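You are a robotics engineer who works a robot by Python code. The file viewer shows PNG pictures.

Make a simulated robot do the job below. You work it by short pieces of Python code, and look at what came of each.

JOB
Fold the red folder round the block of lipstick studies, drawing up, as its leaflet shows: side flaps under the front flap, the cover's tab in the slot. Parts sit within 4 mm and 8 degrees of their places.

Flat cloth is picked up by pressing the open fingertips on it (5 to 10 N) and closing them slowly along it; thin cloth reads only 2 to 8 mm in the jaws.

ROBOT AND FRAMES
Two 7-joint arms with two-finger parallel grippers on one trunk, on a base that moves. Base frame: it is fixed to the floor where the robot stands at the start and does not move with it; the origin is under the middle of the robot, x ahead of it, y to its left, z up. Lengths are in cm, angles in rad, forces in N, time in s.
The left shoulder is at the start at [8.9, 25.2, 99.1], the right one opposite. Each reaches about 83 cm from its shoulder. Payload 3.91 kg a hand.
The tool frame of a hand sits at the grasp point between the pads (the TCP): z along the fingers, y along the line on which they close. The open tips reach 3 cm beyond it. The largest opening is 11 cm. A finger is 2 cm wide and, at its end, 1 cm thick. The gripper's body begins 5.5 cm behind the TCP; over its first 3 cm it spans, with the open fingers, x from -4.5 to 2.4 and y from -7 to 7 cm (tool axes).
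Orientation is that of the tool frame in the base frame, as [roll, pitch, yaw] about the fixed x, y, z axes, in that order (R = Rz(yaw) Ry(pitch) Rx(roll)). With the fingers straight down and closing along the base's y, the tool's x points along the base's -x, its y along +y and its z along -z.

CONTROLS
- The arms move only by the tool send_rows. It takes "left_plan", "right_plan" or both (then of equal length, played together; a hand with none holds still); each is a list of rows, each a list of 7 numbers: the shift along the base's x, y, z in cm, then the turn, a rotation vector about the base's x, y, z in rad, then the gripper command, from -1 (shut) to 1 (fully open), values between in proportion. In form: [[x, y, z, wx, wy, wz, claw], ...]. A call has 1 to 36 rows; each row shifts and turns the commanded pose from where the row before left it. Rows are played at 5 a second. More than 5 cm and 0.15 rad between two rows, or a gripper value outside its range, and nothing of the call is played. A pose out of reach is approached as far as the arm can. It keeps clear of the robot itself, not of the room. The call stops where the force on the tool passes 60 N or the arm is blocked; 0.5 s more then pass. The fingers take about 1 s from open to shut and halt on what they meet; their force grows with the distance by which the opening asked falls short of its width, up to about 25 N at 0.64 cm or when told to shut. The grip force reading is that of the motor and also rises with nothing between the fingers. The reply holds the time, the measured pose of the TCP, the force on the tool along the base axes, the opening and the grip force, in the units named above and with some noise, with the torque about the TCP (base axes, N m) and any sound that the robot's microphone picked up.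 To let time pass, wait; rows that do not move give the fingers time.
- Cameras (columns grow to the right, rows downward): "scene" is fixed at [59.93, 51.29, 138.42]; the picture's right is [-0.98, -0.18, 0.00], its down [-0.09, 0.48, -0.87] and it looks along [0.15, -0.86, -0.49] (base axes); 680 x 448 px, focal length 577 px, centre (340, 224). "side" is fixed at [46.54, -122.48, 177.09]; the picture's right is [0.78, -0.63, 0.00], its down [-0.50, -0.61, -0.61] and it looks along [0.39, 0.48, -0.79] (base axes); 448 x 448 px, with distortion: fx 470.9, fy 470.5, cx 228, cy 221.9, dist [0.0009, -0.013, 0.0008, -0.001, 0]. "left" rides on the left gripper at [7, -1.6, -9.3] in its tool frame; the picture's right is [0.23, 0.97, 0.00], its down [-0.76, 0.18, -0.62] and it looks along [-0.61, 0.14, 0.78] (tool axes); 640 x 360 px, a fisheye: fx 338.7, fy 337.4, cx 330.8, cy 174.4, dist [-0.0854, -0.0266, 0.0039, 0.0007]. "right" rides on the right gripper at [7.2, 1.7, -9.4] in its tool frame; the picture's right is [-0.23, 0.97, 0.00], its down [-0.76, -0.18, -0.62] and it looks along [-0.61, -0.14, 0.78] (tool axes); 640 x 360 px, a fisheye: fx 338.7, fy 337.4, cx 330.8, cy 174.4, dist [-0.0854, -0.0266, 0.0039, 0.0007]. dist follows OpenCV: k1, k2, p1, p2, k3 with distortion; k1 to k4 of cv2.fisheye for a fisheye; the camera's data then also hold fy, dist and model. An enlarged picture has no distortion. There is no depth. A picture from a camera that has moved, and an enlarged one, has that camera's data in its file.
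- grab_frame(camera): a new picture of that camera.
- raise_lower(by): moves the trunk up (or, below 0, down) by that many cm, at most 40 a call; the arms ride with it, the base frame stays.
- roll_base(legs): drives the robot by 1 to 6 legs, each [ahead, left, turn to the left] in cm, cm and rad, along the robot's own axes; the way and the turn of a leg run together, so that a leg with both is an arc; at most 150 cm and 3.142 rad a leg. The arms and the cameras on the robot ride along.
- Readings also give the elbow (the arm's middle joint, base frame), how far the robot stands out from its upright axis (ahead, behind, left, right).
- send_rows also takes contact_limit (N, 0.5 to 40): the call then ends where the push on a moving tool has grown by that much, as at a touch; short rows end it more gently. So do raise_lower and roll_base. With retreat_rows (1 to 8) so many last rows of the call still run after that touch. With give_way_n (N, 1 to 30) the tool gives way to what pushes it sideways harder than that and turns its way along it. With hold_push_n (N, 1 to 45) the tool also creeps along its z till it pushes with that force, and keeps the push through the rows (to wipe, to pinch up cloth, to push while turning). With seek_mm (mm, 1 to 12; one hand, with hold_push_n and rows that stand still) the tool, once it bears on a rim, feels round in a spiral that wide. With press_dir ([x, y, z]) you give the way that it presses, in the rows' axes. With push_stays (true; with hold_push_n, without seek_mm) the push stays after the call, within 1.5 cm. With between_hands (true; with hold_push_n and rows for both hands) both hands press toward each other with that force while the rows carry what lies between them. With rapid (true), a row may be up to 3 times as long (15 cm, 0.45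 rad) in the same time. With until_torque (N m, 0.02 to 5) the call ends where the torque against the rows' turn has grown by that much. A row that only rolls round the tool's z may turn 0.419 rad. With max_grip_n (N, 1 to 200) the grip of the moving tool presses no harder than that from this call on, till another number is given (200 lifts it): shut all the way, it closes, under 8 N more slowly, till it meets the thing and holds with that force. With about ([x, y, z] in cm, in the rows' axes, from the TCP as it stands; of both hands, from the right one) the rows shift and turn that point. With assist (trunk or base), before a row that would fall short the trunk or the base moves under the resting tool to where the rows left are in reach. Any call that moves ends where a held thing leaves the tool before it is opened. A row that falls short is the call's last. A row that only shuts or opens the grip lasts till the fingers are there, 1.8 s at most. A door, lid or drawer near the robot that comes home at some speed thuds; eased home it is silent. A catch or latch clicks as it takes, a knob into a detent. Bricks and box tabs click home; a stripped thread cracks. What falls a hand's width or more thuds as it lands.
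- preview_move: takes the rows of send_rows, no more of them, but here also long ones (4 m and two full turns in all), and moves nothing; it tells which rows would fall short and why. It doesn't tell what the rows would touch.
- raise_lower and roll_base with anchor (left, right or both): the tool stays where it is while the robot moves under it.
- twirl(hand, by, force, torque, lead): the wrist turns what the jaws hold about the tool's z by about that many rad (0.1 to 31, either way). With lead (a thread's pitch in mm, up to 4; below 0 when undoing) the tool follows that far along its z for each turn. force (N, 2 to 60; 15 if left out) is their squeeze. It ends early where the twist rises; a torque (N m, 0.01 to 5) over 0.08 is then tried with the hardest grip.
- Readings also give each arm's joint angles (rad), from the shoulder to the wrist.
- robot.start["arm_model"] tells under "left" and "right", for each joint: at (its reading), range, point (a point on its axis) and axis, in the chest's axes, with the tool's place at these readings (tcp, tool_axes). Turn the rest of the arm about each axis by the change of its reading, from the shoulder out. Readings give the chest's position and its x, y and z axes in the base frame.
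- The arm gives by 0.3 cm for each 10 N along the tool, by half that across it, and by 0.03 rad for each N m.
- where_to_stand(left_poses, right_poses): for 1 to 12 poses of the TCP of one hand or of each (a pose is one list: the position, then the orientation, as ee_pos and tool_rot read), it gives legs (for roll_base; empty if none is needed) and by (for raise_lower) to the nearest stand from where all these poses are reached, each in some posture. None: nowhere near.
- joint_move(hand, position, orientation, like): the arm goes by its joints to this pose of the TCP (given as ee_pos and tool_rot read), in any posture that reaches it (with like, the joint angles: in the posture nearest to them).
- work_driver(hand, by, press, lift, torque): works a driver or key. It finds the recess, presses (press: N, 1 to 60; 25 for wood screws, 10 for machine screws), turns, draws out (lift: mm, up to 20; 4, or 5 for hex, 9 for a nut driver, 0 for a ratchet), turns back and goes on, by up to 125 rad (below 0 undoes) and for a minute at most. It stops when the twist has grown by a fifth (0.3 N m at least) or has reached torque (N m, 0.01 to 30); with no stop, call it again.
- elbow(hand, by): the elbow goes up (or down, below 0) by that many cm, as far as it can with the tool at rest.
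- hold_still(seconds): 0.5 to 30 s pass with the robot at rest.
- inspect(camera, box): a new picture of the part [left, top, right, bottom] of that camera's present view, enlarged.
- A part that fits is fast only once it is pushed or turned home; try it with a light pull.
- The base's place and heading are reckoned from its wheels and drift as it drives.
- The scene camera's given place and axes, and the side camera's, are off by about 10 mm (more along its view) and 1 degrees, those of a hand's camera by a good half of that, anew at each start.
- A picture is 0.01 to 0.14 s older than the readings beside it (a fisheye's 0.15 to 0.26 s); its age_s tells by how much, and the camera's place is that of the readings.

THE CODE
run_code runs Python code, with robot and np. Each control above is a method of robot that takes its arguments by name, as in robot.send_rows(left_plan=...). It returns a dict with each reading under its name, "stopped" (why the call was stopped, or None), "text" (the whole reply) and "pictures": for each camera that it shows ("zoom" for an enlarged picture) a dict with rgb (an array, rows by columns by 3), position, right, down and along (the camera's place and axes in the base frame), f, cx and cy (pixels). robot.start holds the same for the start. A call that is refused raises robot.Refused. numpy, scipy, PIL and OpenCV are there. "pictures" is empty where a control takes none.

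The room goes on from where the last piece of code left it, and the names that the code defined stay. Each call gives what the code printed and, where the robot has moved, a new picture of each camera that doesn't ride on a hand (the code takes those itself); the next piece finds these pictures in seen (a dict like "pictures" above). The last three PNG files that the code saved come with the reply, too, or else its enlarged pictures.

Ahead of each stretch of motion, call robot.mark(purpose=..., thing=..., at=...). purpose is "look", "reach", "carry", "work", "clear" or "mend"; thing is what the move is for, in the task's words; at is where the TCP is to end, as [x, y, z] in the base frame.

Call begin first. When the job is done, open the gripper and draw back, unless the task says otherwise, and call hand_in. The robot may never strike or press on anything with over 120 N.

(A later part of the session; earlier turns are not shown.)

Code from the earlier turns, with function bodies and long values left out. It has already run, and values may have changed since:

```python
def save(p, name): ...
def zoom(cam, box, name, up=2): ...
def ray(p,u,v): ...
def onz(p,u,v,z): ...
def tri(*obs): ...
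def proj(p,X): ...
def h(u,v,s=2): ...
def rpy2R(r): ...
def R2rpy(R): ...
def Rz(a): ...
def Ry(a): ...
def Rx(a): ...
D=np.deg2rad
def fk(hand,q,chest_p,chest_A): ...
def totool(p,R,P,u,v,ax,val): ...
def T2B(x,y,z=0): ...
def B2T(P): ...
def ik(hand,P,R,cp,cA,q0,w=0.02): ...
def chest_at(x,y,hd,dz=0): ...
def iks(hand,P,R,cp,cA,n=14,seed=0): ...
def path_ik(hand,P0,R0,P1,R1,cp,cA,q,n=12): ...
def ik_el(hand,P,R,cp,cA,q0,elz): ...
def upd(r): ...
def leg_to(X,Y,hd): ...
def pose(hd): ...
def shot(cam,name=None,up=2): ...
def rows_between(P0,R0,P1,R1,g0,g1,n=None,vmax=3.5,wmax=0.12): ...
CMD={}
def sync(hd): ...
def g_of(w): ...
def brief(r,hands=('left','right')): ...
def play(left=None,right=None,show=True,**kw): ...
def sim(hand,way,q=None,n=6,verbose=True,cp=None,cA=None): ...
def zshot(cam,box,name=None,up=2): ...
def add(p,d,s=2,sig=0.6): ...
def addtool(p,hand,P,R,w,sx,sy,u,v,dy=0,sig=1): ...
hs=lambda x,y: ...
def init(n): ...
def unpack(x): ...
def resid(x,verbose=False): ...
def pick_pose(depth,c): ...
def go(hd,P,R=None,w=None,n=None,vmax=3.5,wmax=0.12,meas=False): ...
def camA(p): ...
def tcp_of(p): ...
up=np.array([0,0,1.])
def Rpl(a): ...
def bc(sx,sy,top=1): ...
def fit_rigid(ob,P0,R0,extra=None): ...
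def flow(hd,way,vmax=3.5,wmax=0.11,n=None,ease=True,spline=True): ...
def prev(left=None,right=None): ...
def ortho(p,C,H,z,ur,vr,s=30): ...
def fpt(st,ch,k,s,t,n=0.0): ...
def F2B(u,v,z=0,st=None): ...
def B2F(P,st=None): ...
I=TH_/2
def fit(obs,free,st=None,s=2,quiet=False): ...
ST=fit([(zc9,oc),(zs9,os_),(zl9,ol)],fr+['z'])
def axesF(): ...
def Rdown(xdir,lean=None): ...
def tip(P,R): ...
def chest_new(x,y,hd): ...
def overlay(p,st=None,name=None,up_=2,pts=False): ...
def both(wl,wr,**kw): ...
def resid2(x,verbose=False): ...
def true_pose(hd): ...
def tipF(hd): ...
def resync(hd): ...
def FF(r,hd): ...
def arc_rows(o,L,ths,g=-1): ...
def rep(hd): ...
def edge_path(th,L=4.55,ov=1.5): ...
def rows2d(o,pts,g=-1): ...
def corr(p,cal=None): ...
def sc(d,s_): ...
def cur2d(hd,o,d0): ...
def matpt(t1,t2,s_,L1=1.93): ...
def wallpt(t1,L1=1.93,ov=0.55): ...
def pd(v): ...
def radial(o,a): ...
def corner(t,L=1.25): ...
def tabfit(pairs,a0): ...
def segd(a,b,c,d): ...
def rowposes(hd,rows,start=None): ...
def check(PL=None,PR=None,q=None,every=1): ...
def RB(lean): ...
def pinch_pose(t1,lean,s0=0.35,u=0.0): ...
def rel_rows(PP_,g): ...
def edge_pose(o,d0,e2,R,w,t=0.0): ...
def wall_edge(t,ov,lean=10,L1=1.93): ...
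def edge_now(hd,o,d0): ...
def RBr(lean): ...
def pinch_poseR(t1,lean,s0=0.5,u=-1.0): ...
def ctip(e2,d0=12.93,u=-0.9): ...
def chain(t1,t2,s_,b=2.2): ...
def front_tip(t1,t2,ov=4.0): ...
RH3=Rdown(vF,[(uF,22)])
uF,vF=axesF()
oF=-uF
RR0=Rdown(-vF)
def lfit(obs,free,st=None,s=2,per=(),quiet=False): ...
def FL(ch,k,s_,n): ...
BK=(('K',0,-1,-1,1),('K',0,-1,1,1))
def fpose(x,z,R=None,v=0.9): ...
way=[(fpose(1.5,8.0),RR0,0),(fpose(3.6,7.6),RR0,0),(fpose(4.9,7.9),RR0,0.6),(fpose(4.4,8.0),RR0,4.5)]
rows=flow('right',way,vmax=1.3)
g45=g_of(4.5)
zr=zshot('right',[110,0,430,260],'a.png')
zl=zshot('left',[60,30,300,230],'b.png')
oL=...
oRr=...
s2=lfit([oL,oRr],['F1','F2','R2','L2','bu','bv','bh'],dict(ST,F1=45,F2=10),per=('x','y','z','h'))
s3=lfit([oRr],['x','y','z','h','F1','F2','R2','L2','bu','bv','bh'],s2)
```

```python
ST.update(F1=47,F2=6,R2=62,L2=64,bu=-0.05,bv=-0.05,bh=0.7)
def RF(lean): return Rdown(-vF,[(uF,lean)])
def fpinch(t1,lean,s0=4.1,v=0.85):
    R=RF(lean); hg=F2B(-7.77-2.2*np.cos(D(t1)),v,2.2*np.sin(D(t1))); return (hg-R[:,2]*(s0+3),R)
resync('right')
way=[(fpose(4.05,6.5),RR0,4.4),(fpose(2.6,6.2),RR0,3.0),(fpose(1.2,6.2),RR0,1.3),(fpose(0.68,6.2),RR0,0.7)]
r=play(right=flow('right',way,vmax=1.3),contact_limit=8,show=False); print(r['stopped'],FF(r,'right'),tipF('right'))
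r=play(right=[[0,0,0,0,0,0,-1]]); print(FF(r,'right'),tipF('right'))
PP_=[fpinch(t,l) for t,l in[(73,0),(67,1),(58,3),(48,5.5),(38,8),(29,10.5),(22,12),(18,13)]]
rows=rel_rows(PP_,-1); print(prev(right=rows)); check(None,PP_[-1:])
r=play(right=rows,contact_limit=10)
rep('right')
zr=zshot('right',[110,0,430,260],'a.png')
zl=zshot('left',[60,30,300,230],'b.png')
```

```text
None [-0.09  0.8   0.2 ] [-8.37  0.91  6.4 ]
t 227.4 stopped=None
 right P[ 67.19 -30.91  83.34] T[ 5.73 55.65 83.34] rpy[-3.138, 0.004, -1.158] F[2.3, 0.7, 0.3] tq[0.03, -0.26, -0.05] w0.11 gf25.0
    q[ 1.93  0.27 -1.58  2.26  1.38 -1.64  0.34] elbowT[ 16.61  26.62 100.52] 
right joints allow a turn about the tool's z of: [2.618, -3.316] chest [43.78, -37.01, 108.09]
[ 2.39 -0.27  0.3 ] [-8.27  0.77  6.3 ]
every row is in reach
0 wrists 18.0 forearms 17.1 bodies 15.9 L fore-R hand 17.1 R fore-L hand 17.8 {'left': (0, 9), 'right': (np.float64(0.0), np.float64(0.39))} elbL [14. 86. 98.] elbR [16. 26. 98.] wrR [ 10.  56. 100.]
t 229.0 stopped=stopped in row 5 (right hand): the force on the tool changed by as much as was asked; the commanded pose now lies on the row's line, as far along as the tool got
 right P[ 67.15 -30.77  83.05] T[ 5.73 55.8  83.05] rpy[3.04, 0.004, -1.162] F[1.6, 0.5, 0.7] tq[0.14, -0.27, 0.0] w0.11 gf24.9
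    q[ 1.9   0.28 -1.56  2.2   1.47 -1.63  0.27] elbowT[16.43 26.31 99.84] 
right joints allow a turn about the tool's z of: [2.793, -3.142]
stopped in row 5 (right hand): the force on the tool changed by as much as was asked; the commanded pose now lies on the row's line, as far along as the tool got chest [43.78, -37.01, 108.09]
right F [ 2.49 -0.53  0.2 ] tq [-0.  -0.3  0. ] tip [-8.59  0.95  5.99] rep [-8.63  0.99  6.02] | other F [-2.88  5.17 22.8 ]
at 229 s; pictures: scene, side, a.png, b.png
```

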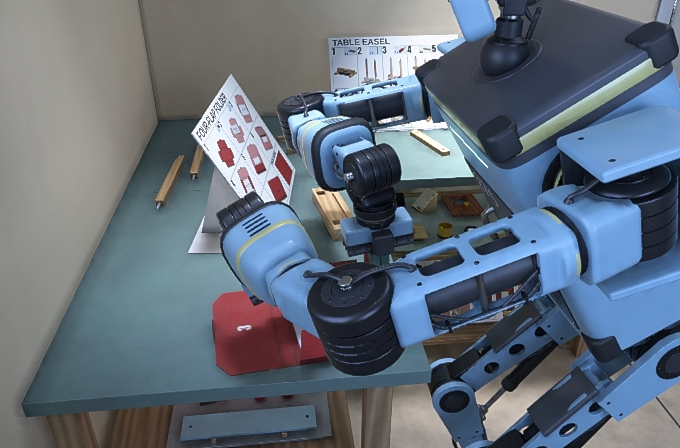

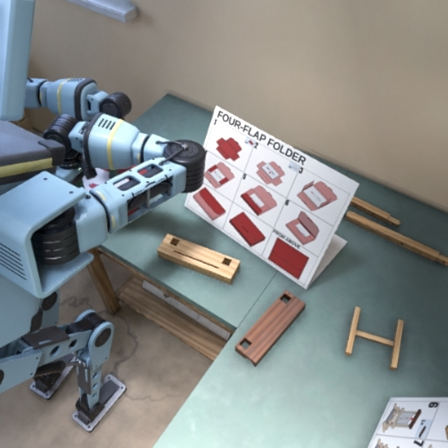

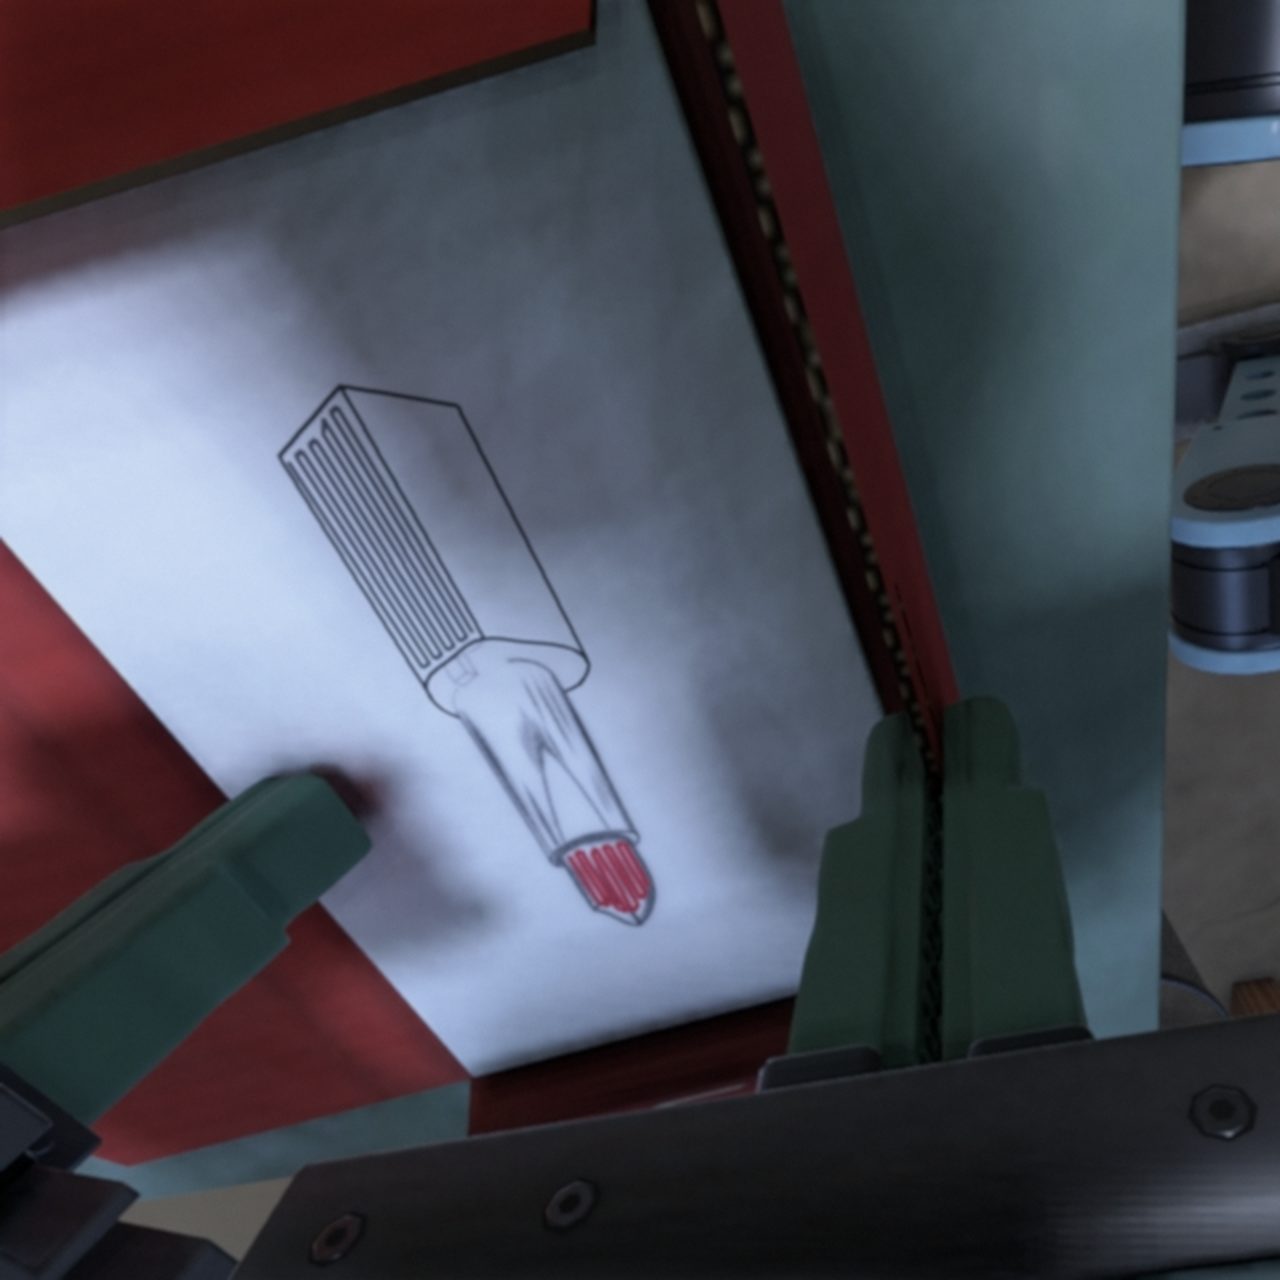

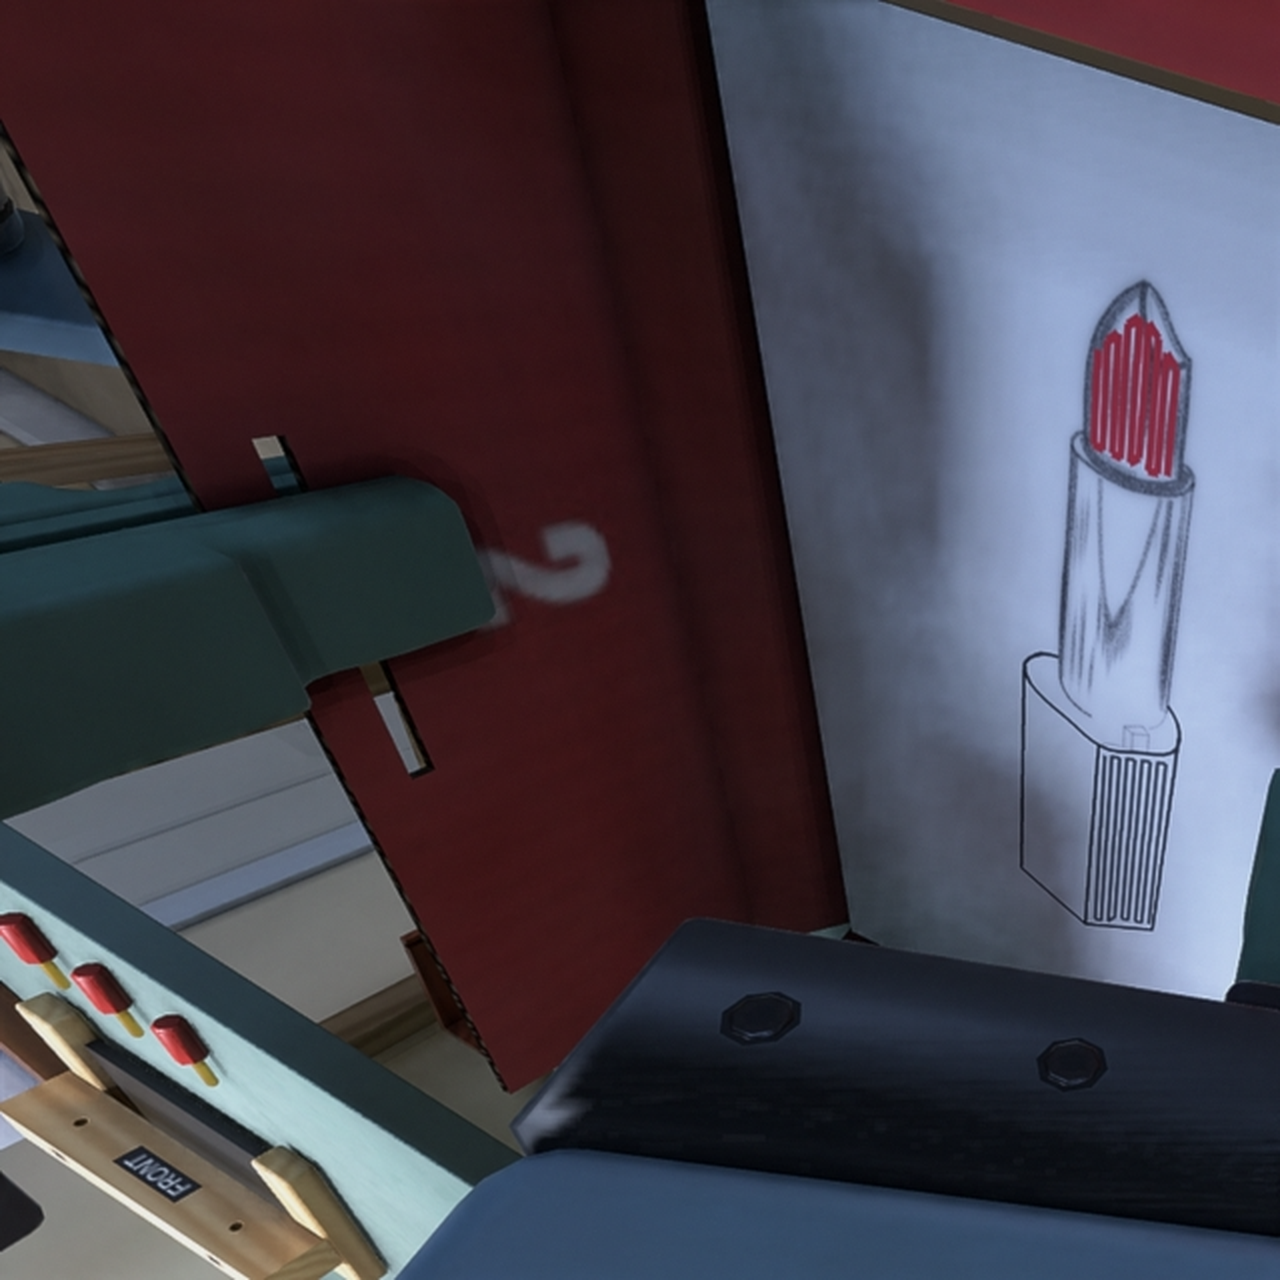

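```python
oL=(zl,{('F',2,5.55,2.62,I):(251,438),('F',2,5.19,2.62,I):(284,435),('F',2,5.19,-2.62,I):(433,769),('F',2,5.55,-2.62,I):(412,777),('F',2,6.33,-9.97,I):(511,1092),('K',0,-1,-1,1):(849,931)},[(*FL('F',2,6.33,I),[(0,118),(205,510)]),(*BK,[(707,0),(780,470)])])
oRr=(zr,{('K',0,1,1,1):(472,1077)},[(*FL('F',2,6.33,I),[(694,0),(905,712)]),(*FL('F',2,0,-I),[(780,0),(958,697)]),(('K',0,1,-1,1),('K',0,1,1,1),[(0,537),(225,793)]),(*BK,[(644,0),(882,718)])])
s2=lfit([oL,oRr],['F1','F2'],dict(ST,F1=55,F2=40),per=('x','y','z','h'))
P,R=true_pose('right'); lean=np.rad2deg(np.arcsin(-R[:,2]@uF)); print('lean',lean)
h2=fpt(s2,'F',2,0,0.9); s0=(h2-P)@R[:,2]-3; print('s0',s0)
t0=s2['F1']
PP_=[fpinch(t,l,s0) for t,l in zip(np.interp(np.linspace(0,1,9),[0,.12,.88,1],[t0,t0-3,20,17]),np.linspace(lean,12.5,9))]
rows=rel_rows(PP_,-1)
r=play(right=rows,hold_push_n=2,press_dir=radial(oF,35))
rep('right')
zr=zshot('right',[110,0,430,260],'a.png')
zl=zshot('left',[60,30,300,230],'b.png')
```

```text
rms 0.71 max 1.7 {'F1': '61.08±1.28', 'F2': '33.47±1.49'}
lean 5.764014832469745
s0 4.066075395950116
t 231.5 stopped=None
 right P[ 67.12 -30.95  81.94] T[ 5.65 55.63 81.94] rpy[2.928, 0.002, -1.162] F[3.6, 0.7, 7.1] tq[0.13, -0.26, 0.02] w0.11 gf24.4
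    q[ 1.86  0.29 -1.55  2.14  1.53 -1.61  0.2 ] elbowT[16.02 25.77 98.71] 
right joints allow a turn about the tool's z of: [2.793, -3.142] chest [43.78, -37.01, 108.1]
right F [ 4.41 -0.38  6.4 ] tq [ 0.03 -0.28  0.03] tip [-9.12  0.93  4.88] rep [-9.07  0.84  4.96] | other F [-2.86  4.72 22.9 ]
at 232 s; pictures: scene, side, a.png, b.png
```

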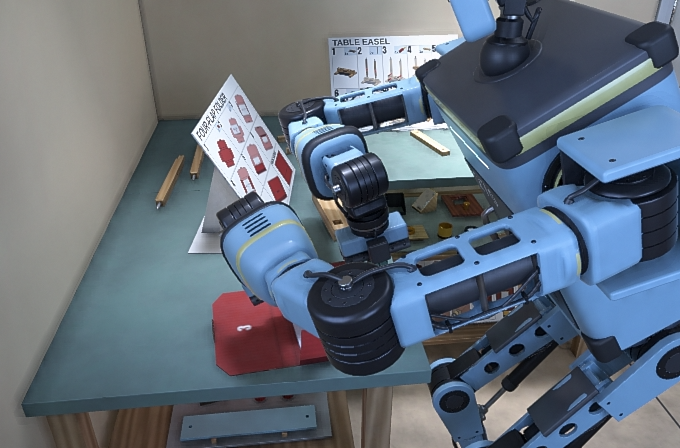

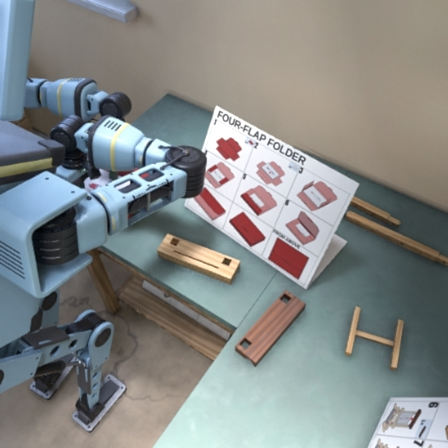

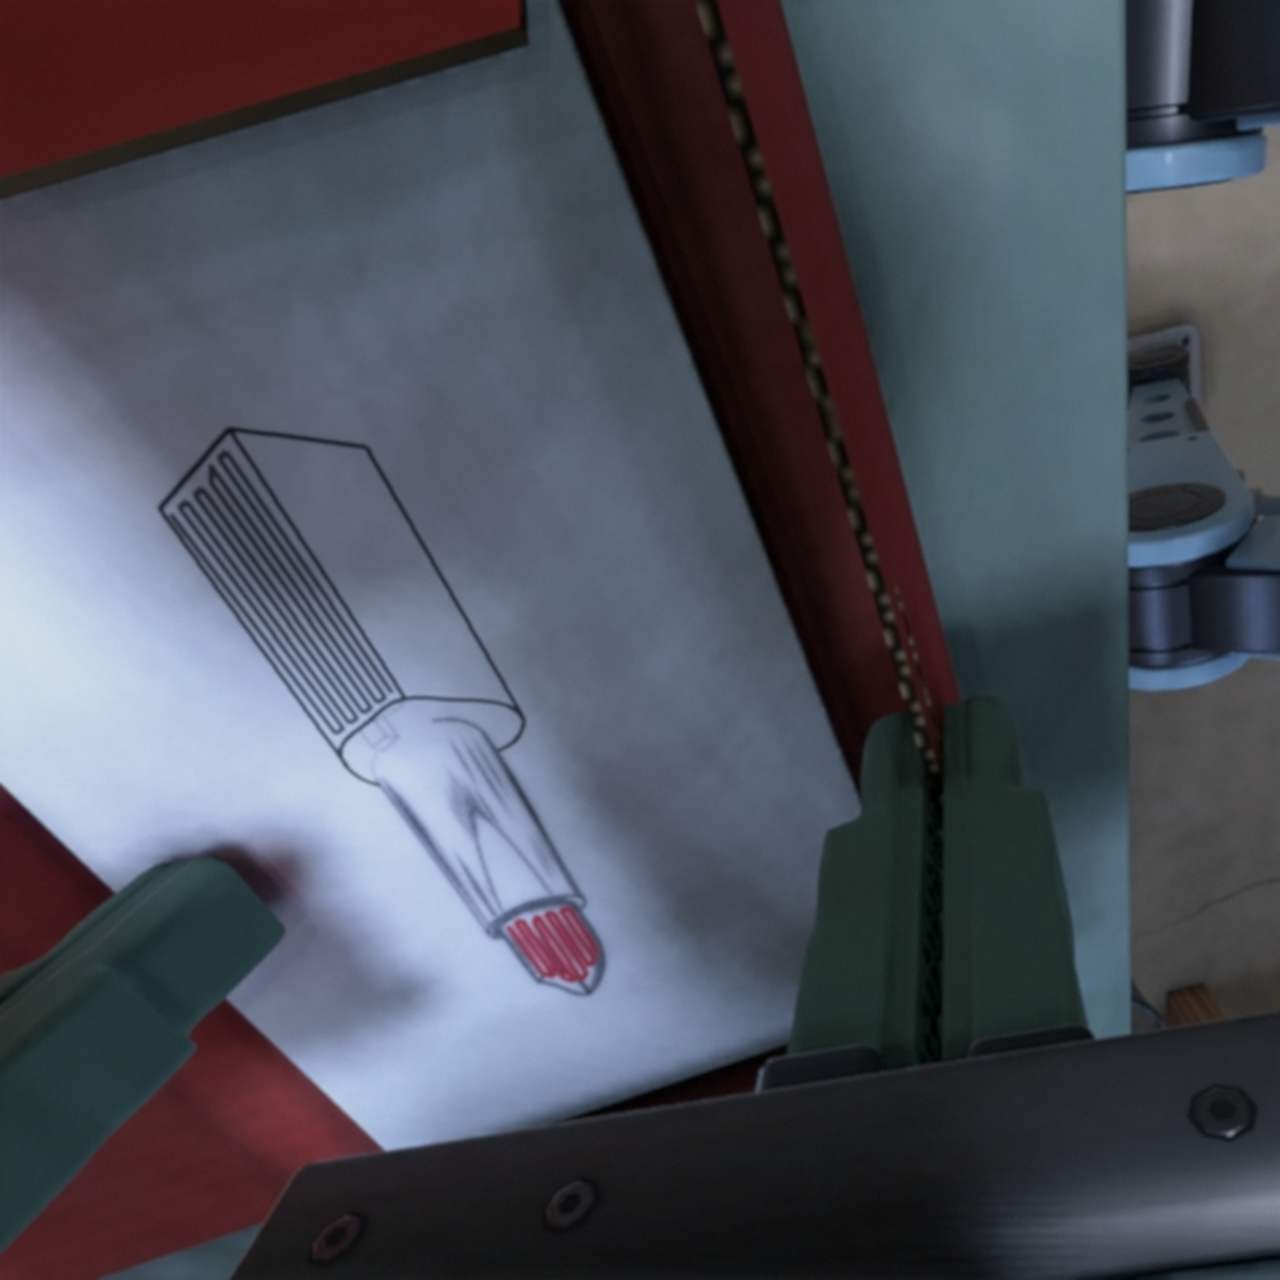

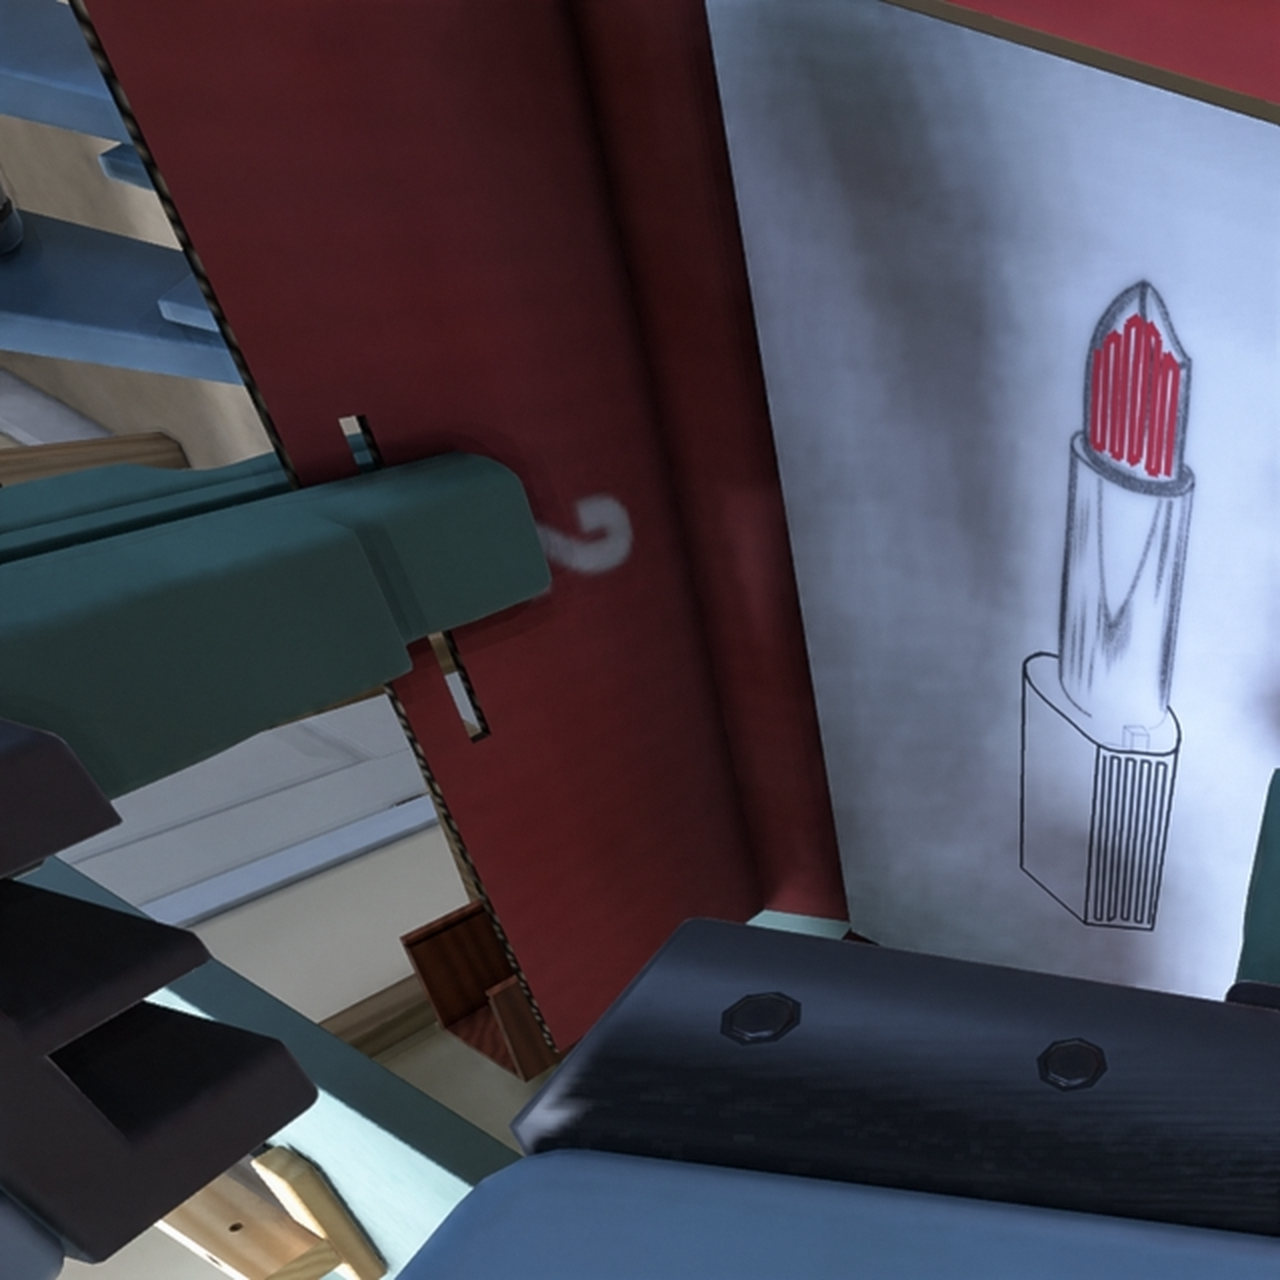

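```python
ST.update(F1=24,F2=78)
RH4=Rdown(vF,[(vF,27),(uF,14)])
def lpress(t1,t2,s_=3.0,u=4.5,R=RH4,extra=0.0):
    c=chain(t1,t2,s_,1.93); p=D(t1+t2); n=vF*np.sin(p)-up*np.cos(p)
    off=abs(n@R[:,0])+abs(n@R[:,1])+extra
    return tip(F2B(u,11+c[0],c[1])+n*off,R)
resync('left'); CMD['left'][0]=CMD['left'][0]-up*0.95
Rq=Rdown(vF,[(vF,12),(uF,20)])
wl=[(tip(F2B(5.25,1.3,2.2),RH3),CMD['left'][1]),(tip(F2B(5.1,4.0,5.6),Rq),Rq),(tip(F2B(4.7,8.5,7.0),RH4),RH4),(lpress(66,64,extra=0.7),RH4)]
rl=flow('left',wl,vmax=1.8); print(len(rl),prev(left=rl))
q_=check(rowposes('left',rl),None,every=3)
for a in[(66,64),(74,78),(83,92),(90,102)]: print(B2F(lpress(*a)+3*RH4[:,2]))
PR=[fpinch(t,l,4.07) for t,l in[(24,12),(27,25),(30,34),(34,45),(42,55),(52,62)]]
q2=check([(lpress(90,102),RH4)],PR,q=q_); print(q2)
```

```text
11 every row is in reach
0 wrists 18.6 forearms 17.6 bodies 16.4 L fore-R hand 17.6 R fore-L hand 18.4 {'left': (np.float64(0.0), np.float64(0.4)), 'right': (0, 9)} elbL [14. 86. 98.] elbR [16. 26. 99.] wrR [ 10.  56. 100.]
3 wrists 18.1 forearms 18.1 bodies 15.6 L fore-R hand 18.1 R fore-L hand 17.2 {'left': (np.float64(0.0), np.float64(0.45)), 'right': (0, 9)} elbL [13. 91. 98.] elbR [16. 26. 99.] wrR [ 10.  56. 100.]
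6 wrists 20.6 forearms 20.6 bodies 16.6 L fore-R hand 20.6 R fore-L hand 18.5 {'left': (np.float64(0.0), np.float64(0.62)), 'right': (0, 9)} elbL [ 9. 99. 98.] elbR [16. 26. 99.] wrR [ 10.  56. 100.]
9 wrists 24.0 forearms 24.0 bodies 19.2 L fore-R hand 24.0 R fore-L hand 21.7 {'left': (np.float64(0.0), np.float64(0.52)), 'right': (0, 9)} elbL [  6. 104.  97.] elbR [16. 26. 99.] wrR [ 10.  56. 100.]
10 wrists 24.4 forearms 24.4 bodies 19.6 L fore-R hand 24.4 R fore-L hand 22.3 {'left': (np.float64(0.0), np.float64(0.52)), 'right': (0, 9)} elbL [  5. 104.  97.] elbR [16. 26. 99.] wrR [ 10.  56. 100.]
[ 4.5  10.35  4.48]
[4.5  9.04 3.56]
[4.5  8.31 2.87]
[4.5  7.87 2.23]
0 wrists 22.4 forearms 22.4 bodies 17.9 L fore-R hand 22.3 R fore-L hand 21.5 {'left': (np.float64(0.0), np.float64(0.58)), 'right': (np.float64(0.0), np.float64(0.38))} elbL [  7. 102.  95.] elbR [16. 26. 99.] wrR [ 10.  56. 100.]
1 wrists 19.1 forearms 19.1 bodies 15.5 L fore-R hand 19.1 R fore-L hand 17.9 {'left': (np.float64(0.0), np.float64(0.58)), 'right': (np.float64(0.0), np.float64(0.36))} elbL [  7. 102.  95.] elbR [15. 26. 97.] wrR [15. 57. 99.]
2 wrists 17.6 forearms 17.6 bodies 13.9 L fore-R hand 17.6 R fore-L hand 16.0 {'left': (np.float64(0.0), np.float64(0.58)), 'right': (np.float64(0.0), np.float64(0.31))} elbL [  7. 102.  95.] elbR [15. 27. 96.] wrR [19. 57. 97.]
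3 wrists 17.1 forearms 17.1 bodies 12.2 L fore-R hand 17.1 R fore-L hand 14.4 {'left': (np.float64(0.0), np.float64(0.58)), 'right': (np.float64(0.0), np.float64(0.23))} elbL [  7. 102.  95.] elbR [15. 28. 94.] wrR [23. 58. 94.]
4 wrists 17.9 forearms 17.9 bodies 11.3 L fore-R hand 17.9 R fore-L hand 13.9 {'left': (np.float64(0.0), np.float64(0.58)), 'right': (np.float64(0.0), np.float64(0.13))} elbL [  7. 102.  95.] elbR [14. 29. 93.] wrR [26. 58. 90.]
5 wrists 19.1 forearms 19.1 bodies 11.1 L fore-R hand 19.1 R fore-L hand 14.0 {'left': (np.float64(0.0), np.float64(0.58)), 'right': (np.float64(0.0), np.float64(0.06))} elbL [  7. 102.  95.] elbR [14. 31. 92.] wrR [28. 58. 88.]
{'left': array([ 1.65,  0.69, -1.35,  1.94,  1.57, -1.23, -0.29]), 'right': array([ 1.66,  0.14, -1.47,  1.3 ,  2.11, -1.95, -0.34])}
at 232 s; pictures: scene, side
```

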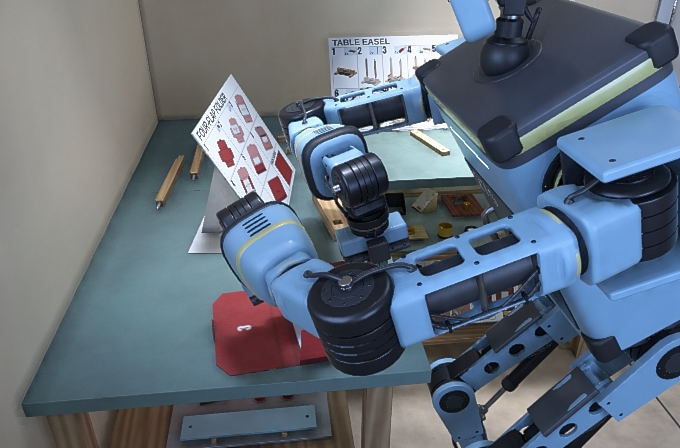

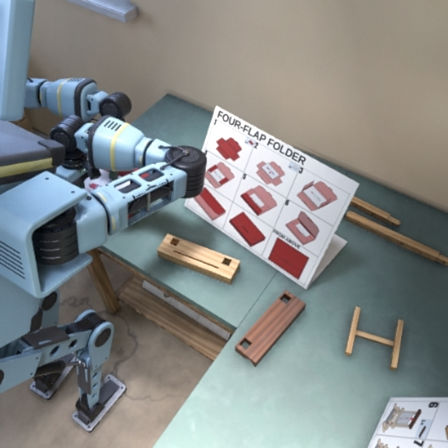

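```python
RH4=Rdown(vF,[(vF,35),(uF,8)]); Rq=Rdown(vF,[(vF,15),(uF,19)])
wl=[(tip(F2B(5.25,1.3,2.2),RH3),CMD['left'][1]),(tip(F2B(5.1,4.0,5.6),Rq),Rq),(tip(F2B(4.7,8.5,7.0),RH4),RH4),(lpress(66,64,R=RH4,extra=0.6),RH4)]
rl=flow('left',wl,vmax=1.8); print(len(rl),prev(left=rl))
q_=check(rowposes('left',rl),None,every=5)
q2=check([(lpress(90,102,R=RH4),RH4)],PR[2:],q=q_)
robot.mark(purpose='reach',thing='left side flap of the folder',at=pd(wl[-1][0]))
r=play(left=rl,show=False); print(FF(r,'left'),FF(r,'right'),tipF('left'))
zl=zshot('left',[170,0,490,260],None); overlay(zl,ST,'a.png');
```

```text
12 every row is in reach
0 wrists 18.6 forearms 17.6 bodies 16.4 L fore-R hand 17.6 R fore-L hand 18.4 {'left': (np.float64(0.0), np.float64(0.4)), 'right': (0, 9)} elbL [14. 86. 98.] elbR [16. 26. 99.] wrR [ 10.  56. 100.]
5 wrists 19.2 forearms 19.2 bodies 15.9 L fore-R hand 19.2 R fore-L hand 17.7 {'left': (np.float64(0.0), np.float64(0.6)), 'right': (0, 9)} elbL [11. 97. 98.] elbR [16. 26. 99.] wrR [ 10.  56. 100.]
10 wrists 25.1 forearms 25.1 bodies 19.3 L fore-R hand 25.1 R fore-L hand 22.4 {'left': (np.float64(0.0), np.float64(0.43)), 'right': (0, 9)} elbL [  3. 106.  96.] elbR [16. 26. 99.] wrR [ 10.  56. 100.]
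11 wrists 25.5 forearms 25.5 bodies 19.7 L fore-R hand 25.5 R fore-L hand 23.0 {'left': (np.float64(0.0), np.float64(0.43)), 'right': (0, 9)} elbL [  3. 106.  96.] elbR [16. 26. 99.] wrR [ 10.  56. 100.]
0 wrists 19.9 forearms 19.9 bodies 14.5 L fore-R hand 19.9 R fore-L hand 17.6 {'left': (np.float64(0.0), np.float64(0.48)), 'right': (np.float64(0.0), np.float64(0.3))} elbL [  4. 104.  94.] elbR [15. 27. 96.] wrR [19. 57. 97.]
1 wrists 19.7 forearms 19.7 bodies 13.1 L fore-R hand 19.7 R fore-L hand 16.1 {'left': (np.float64(0.0), np.float64(0.48)), 'right': (np.float64(0.0), np.float64(0.22))} elbL [  4. 104.  94.] elbR [15. 28. 94.] wrR [23. 58. 94.]
2 wrists 20.6 forearms 20.6 bodies 12.3 L fore-R hand 20.5 R fore-L hand 15.4 {'left': (np.float64(0.0), np.float64(0.48)), 'right': (np.float64(0.0), np.float64(0.13))} elbL [  4. 104.  94.] elbR [14. 29. 93.] wrR [26. 58. 90.]
3 wrists 21.7 forearms 21.7 bodies 12.2 L fore-R hand 21.4 R fore-L hand 15.2 {'left': (np.float64(0.0), np.float64(0.48)), 'right': (np.float64(0.0), np.float64(0.05))} elbL [  4. 104.  94.] elbR [14. 31. 92.] wrR [28. 58. 88.]
[ 0.42  0.47 -0.1 ] [2.18 0.25 6.7 ] [ 4.35 10.72  4.74]
at 235 s; pictures: scene, side, a.png
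```

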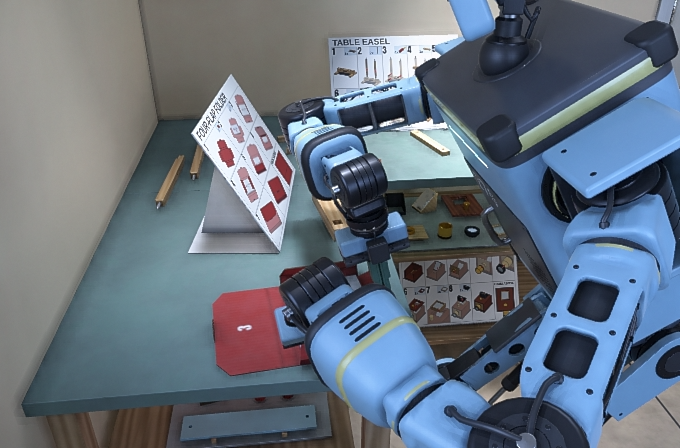

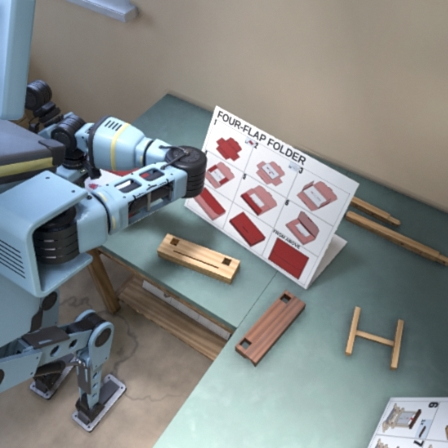

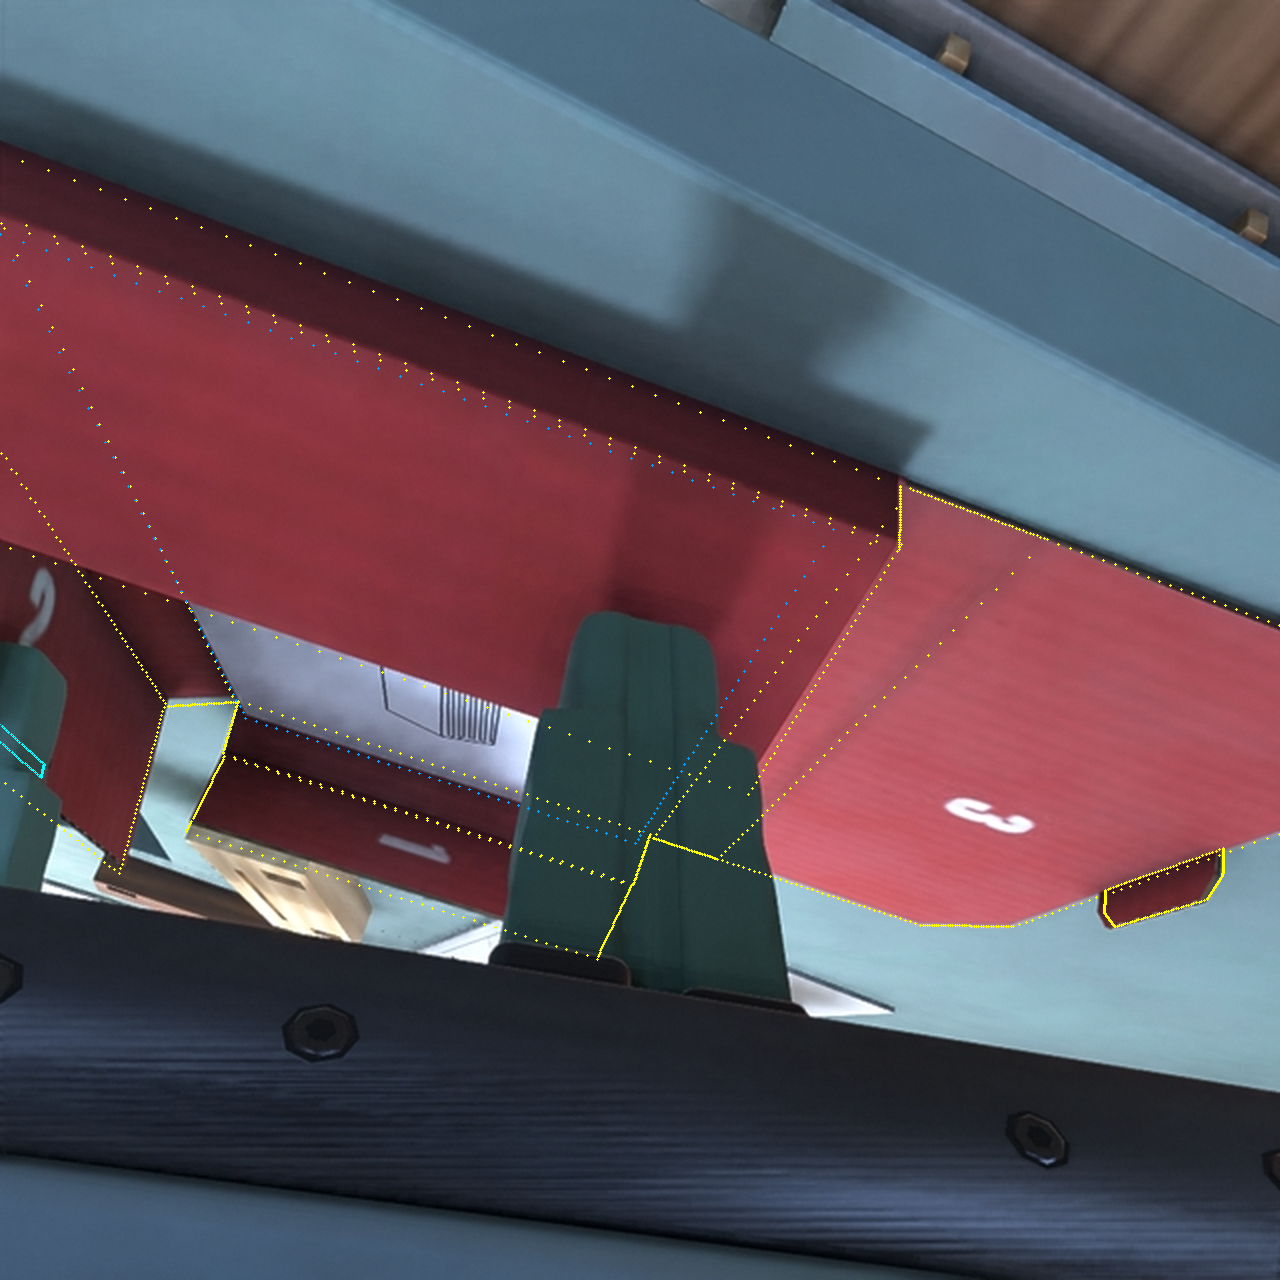

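```python
resync('left')
way=[(lpress(*a,R=RH4),RH4) for a in[(66,64),(72,75),(79,86),(86,96),(90,101)]]
robot.mark(purpose='work',thing='left side flap of the folder',at=pd(way[-1][0]))
r=play(left=flow('left',way,vmax=0.7),contact_limit=8,show=False); print(r['stopped'],FF(r,'left'),tipF('left'))
r=play(left=[[0,0,0,0,0,0,-1]]*6,hold_push_n=18,press_dir=[0,0,-1],push_stays=True,show=False); print(FF(r,'left'),FF(r,'right'),tipF('left'))
zl=zshot('left',[110,0,490,260],None); overlay(zl,dict(ST,L1=90,L2=103),'a.png')
zr=zshot('right',[110,0,430,260],None); overlay(zr,dict(ST,L1=90,L2=103),'b.png');
```

```text
None [-1.05 -0.42  0.9 ] [4.49 7.75 2.44]
[-2.85 -1.05 18.3 ] [3.37 2.25 6.2 ] [4.74 7.71 2.08]
at 238 s; pictures: scene, side, a.png, b.png
```

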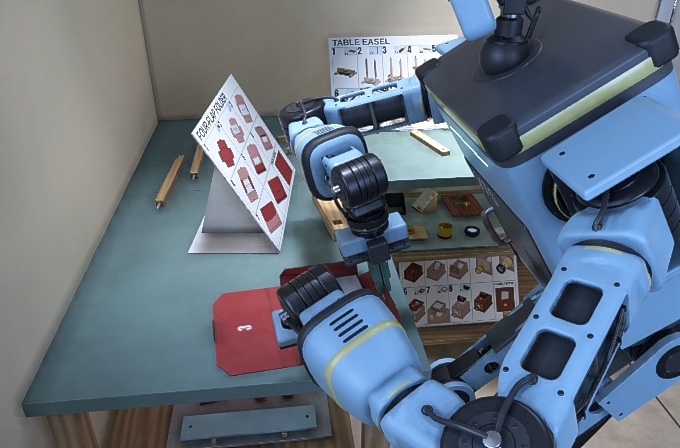

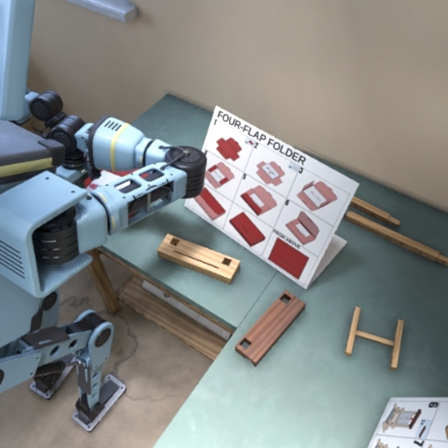

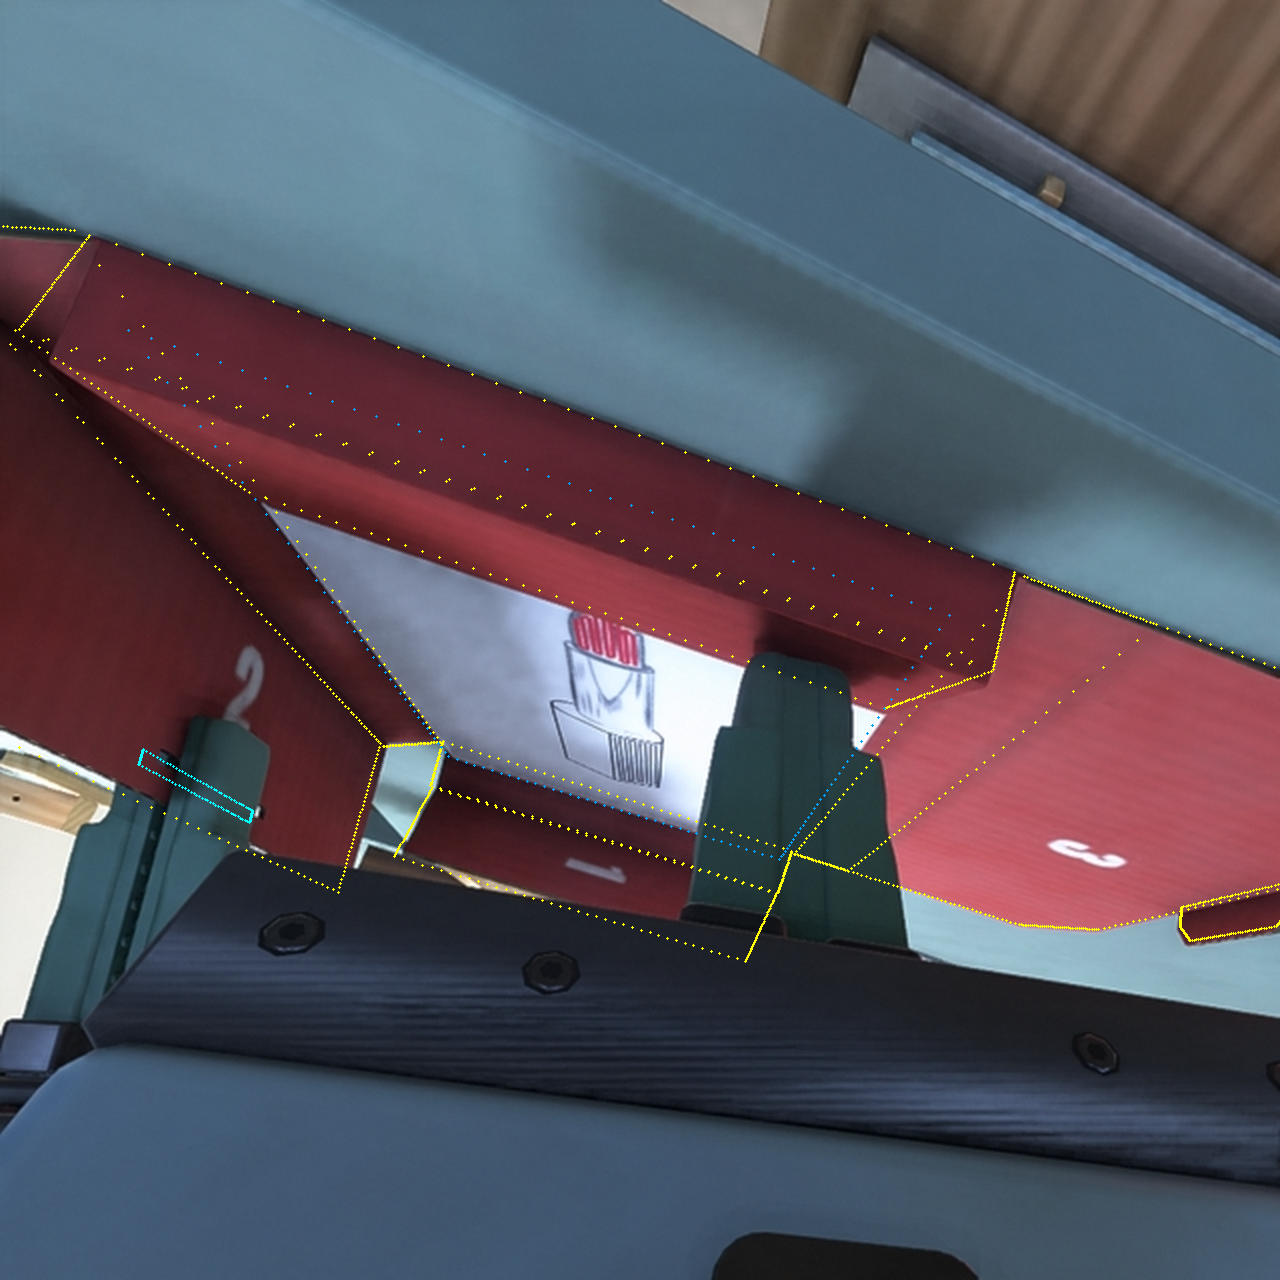

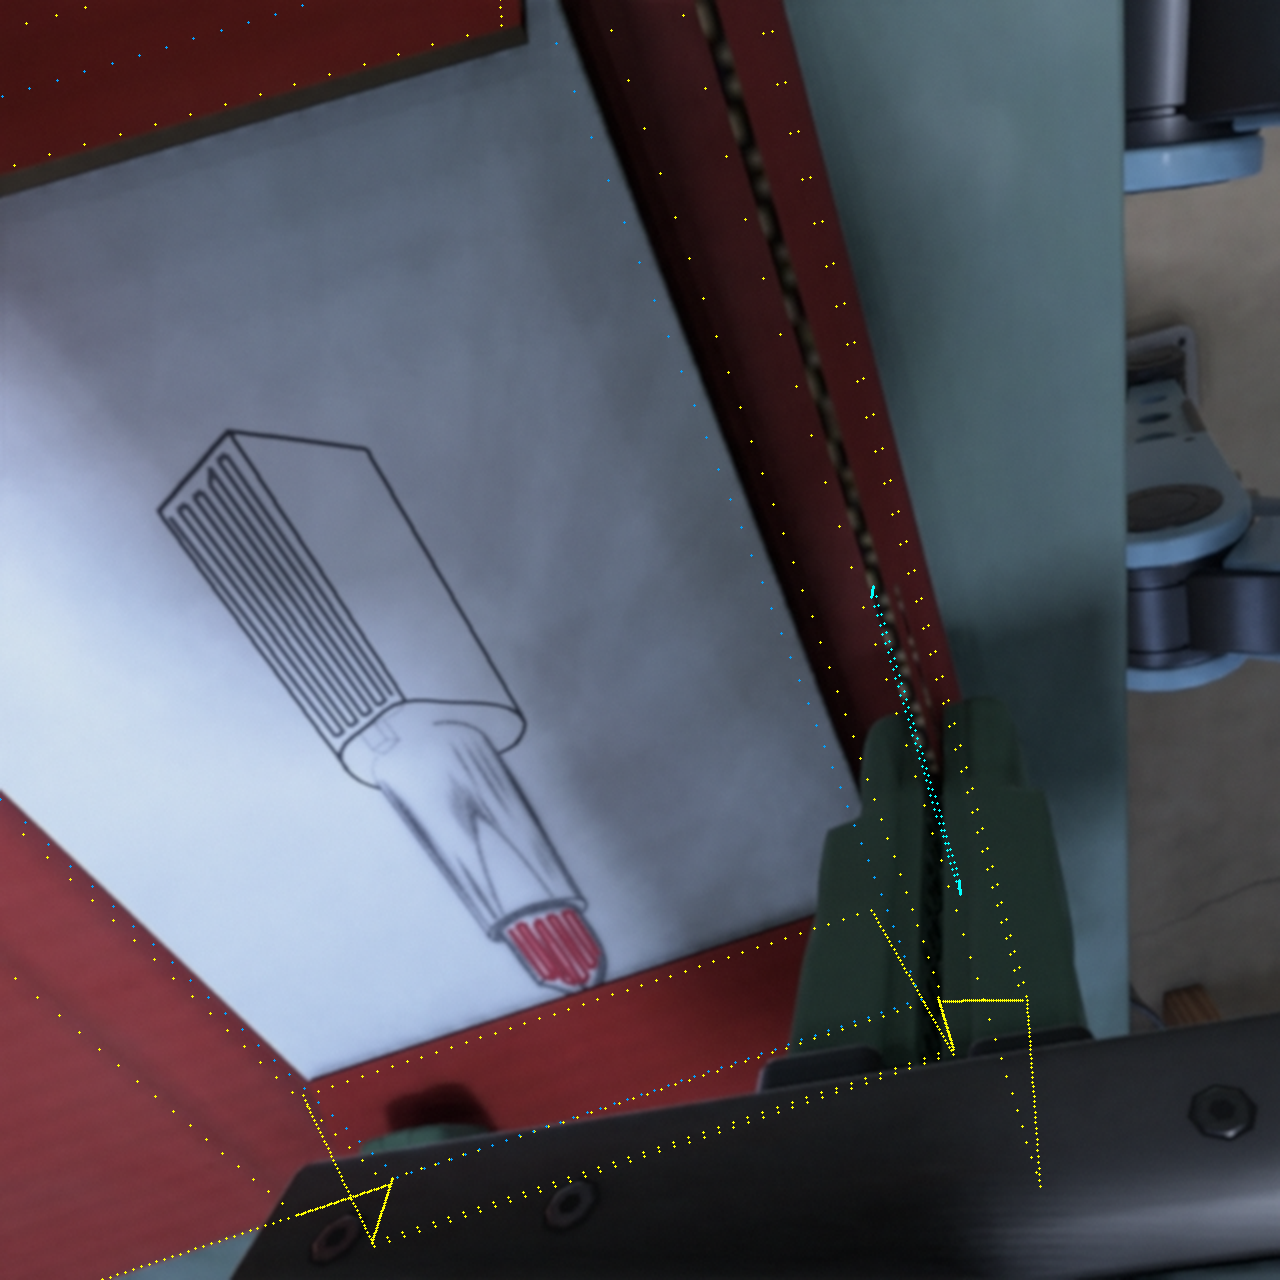

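```python
ST.update(L1=98,L2=94)
P,R=true_pose('right'); lean=np.rad2deg(np.arcsin(-R[:,2]@uF)); print(lean)
PP_=[fpinch(t,l,4.07) for t,l in[(24,lean),(25,15),(26.5,20),(28,25),(29,29),(30,32),(31,35),(32,38),(33,41),(34,44),(35,46)]]
rows=rel_rows(PP_,-1); print(prev(right=rows))
robot.mark(purpose='work',thing='front flap of the folder',at=pd(PP_[-1][0]))
r=play(right=rows,contact_limit=15)
rep('right')
zl=zshot('left',[110,80,330,240],'a.png')
zr=zshot('right',[110,0,430,260],'b.png')
```

```text
12.450288635468521
every row is in reach
t 240.8 stopped=None
 right P[ 70.56 -29.42  80.22] T[ 9.39 56.09 80.22] rpy[2.332, 0.004, -1.165] F[2.0, -0.1, 4.3] tq[-0.04, -0.02, 0.01] w0.11 gf25.1
    q[ 1.72  0.23 -1.49  1.6   1.97 -1.78 -0.21] elbowT[14.9  28.02 94.37] 
right joints allow a turn about the tool's z of: [3.84, -2.793] chest [43.73, -37.11, 108.18]
right F [ 1.24 -1.41  5.1 ] tq [-0.05 -0.03  0.  ] tip [-6.74  0.91  4.08] rep [-6.82  0.88  4.11] | other F [-0.83 -1.17 18.5 ]
at 241 s; pictures: scene, side, a.png, b.png
```

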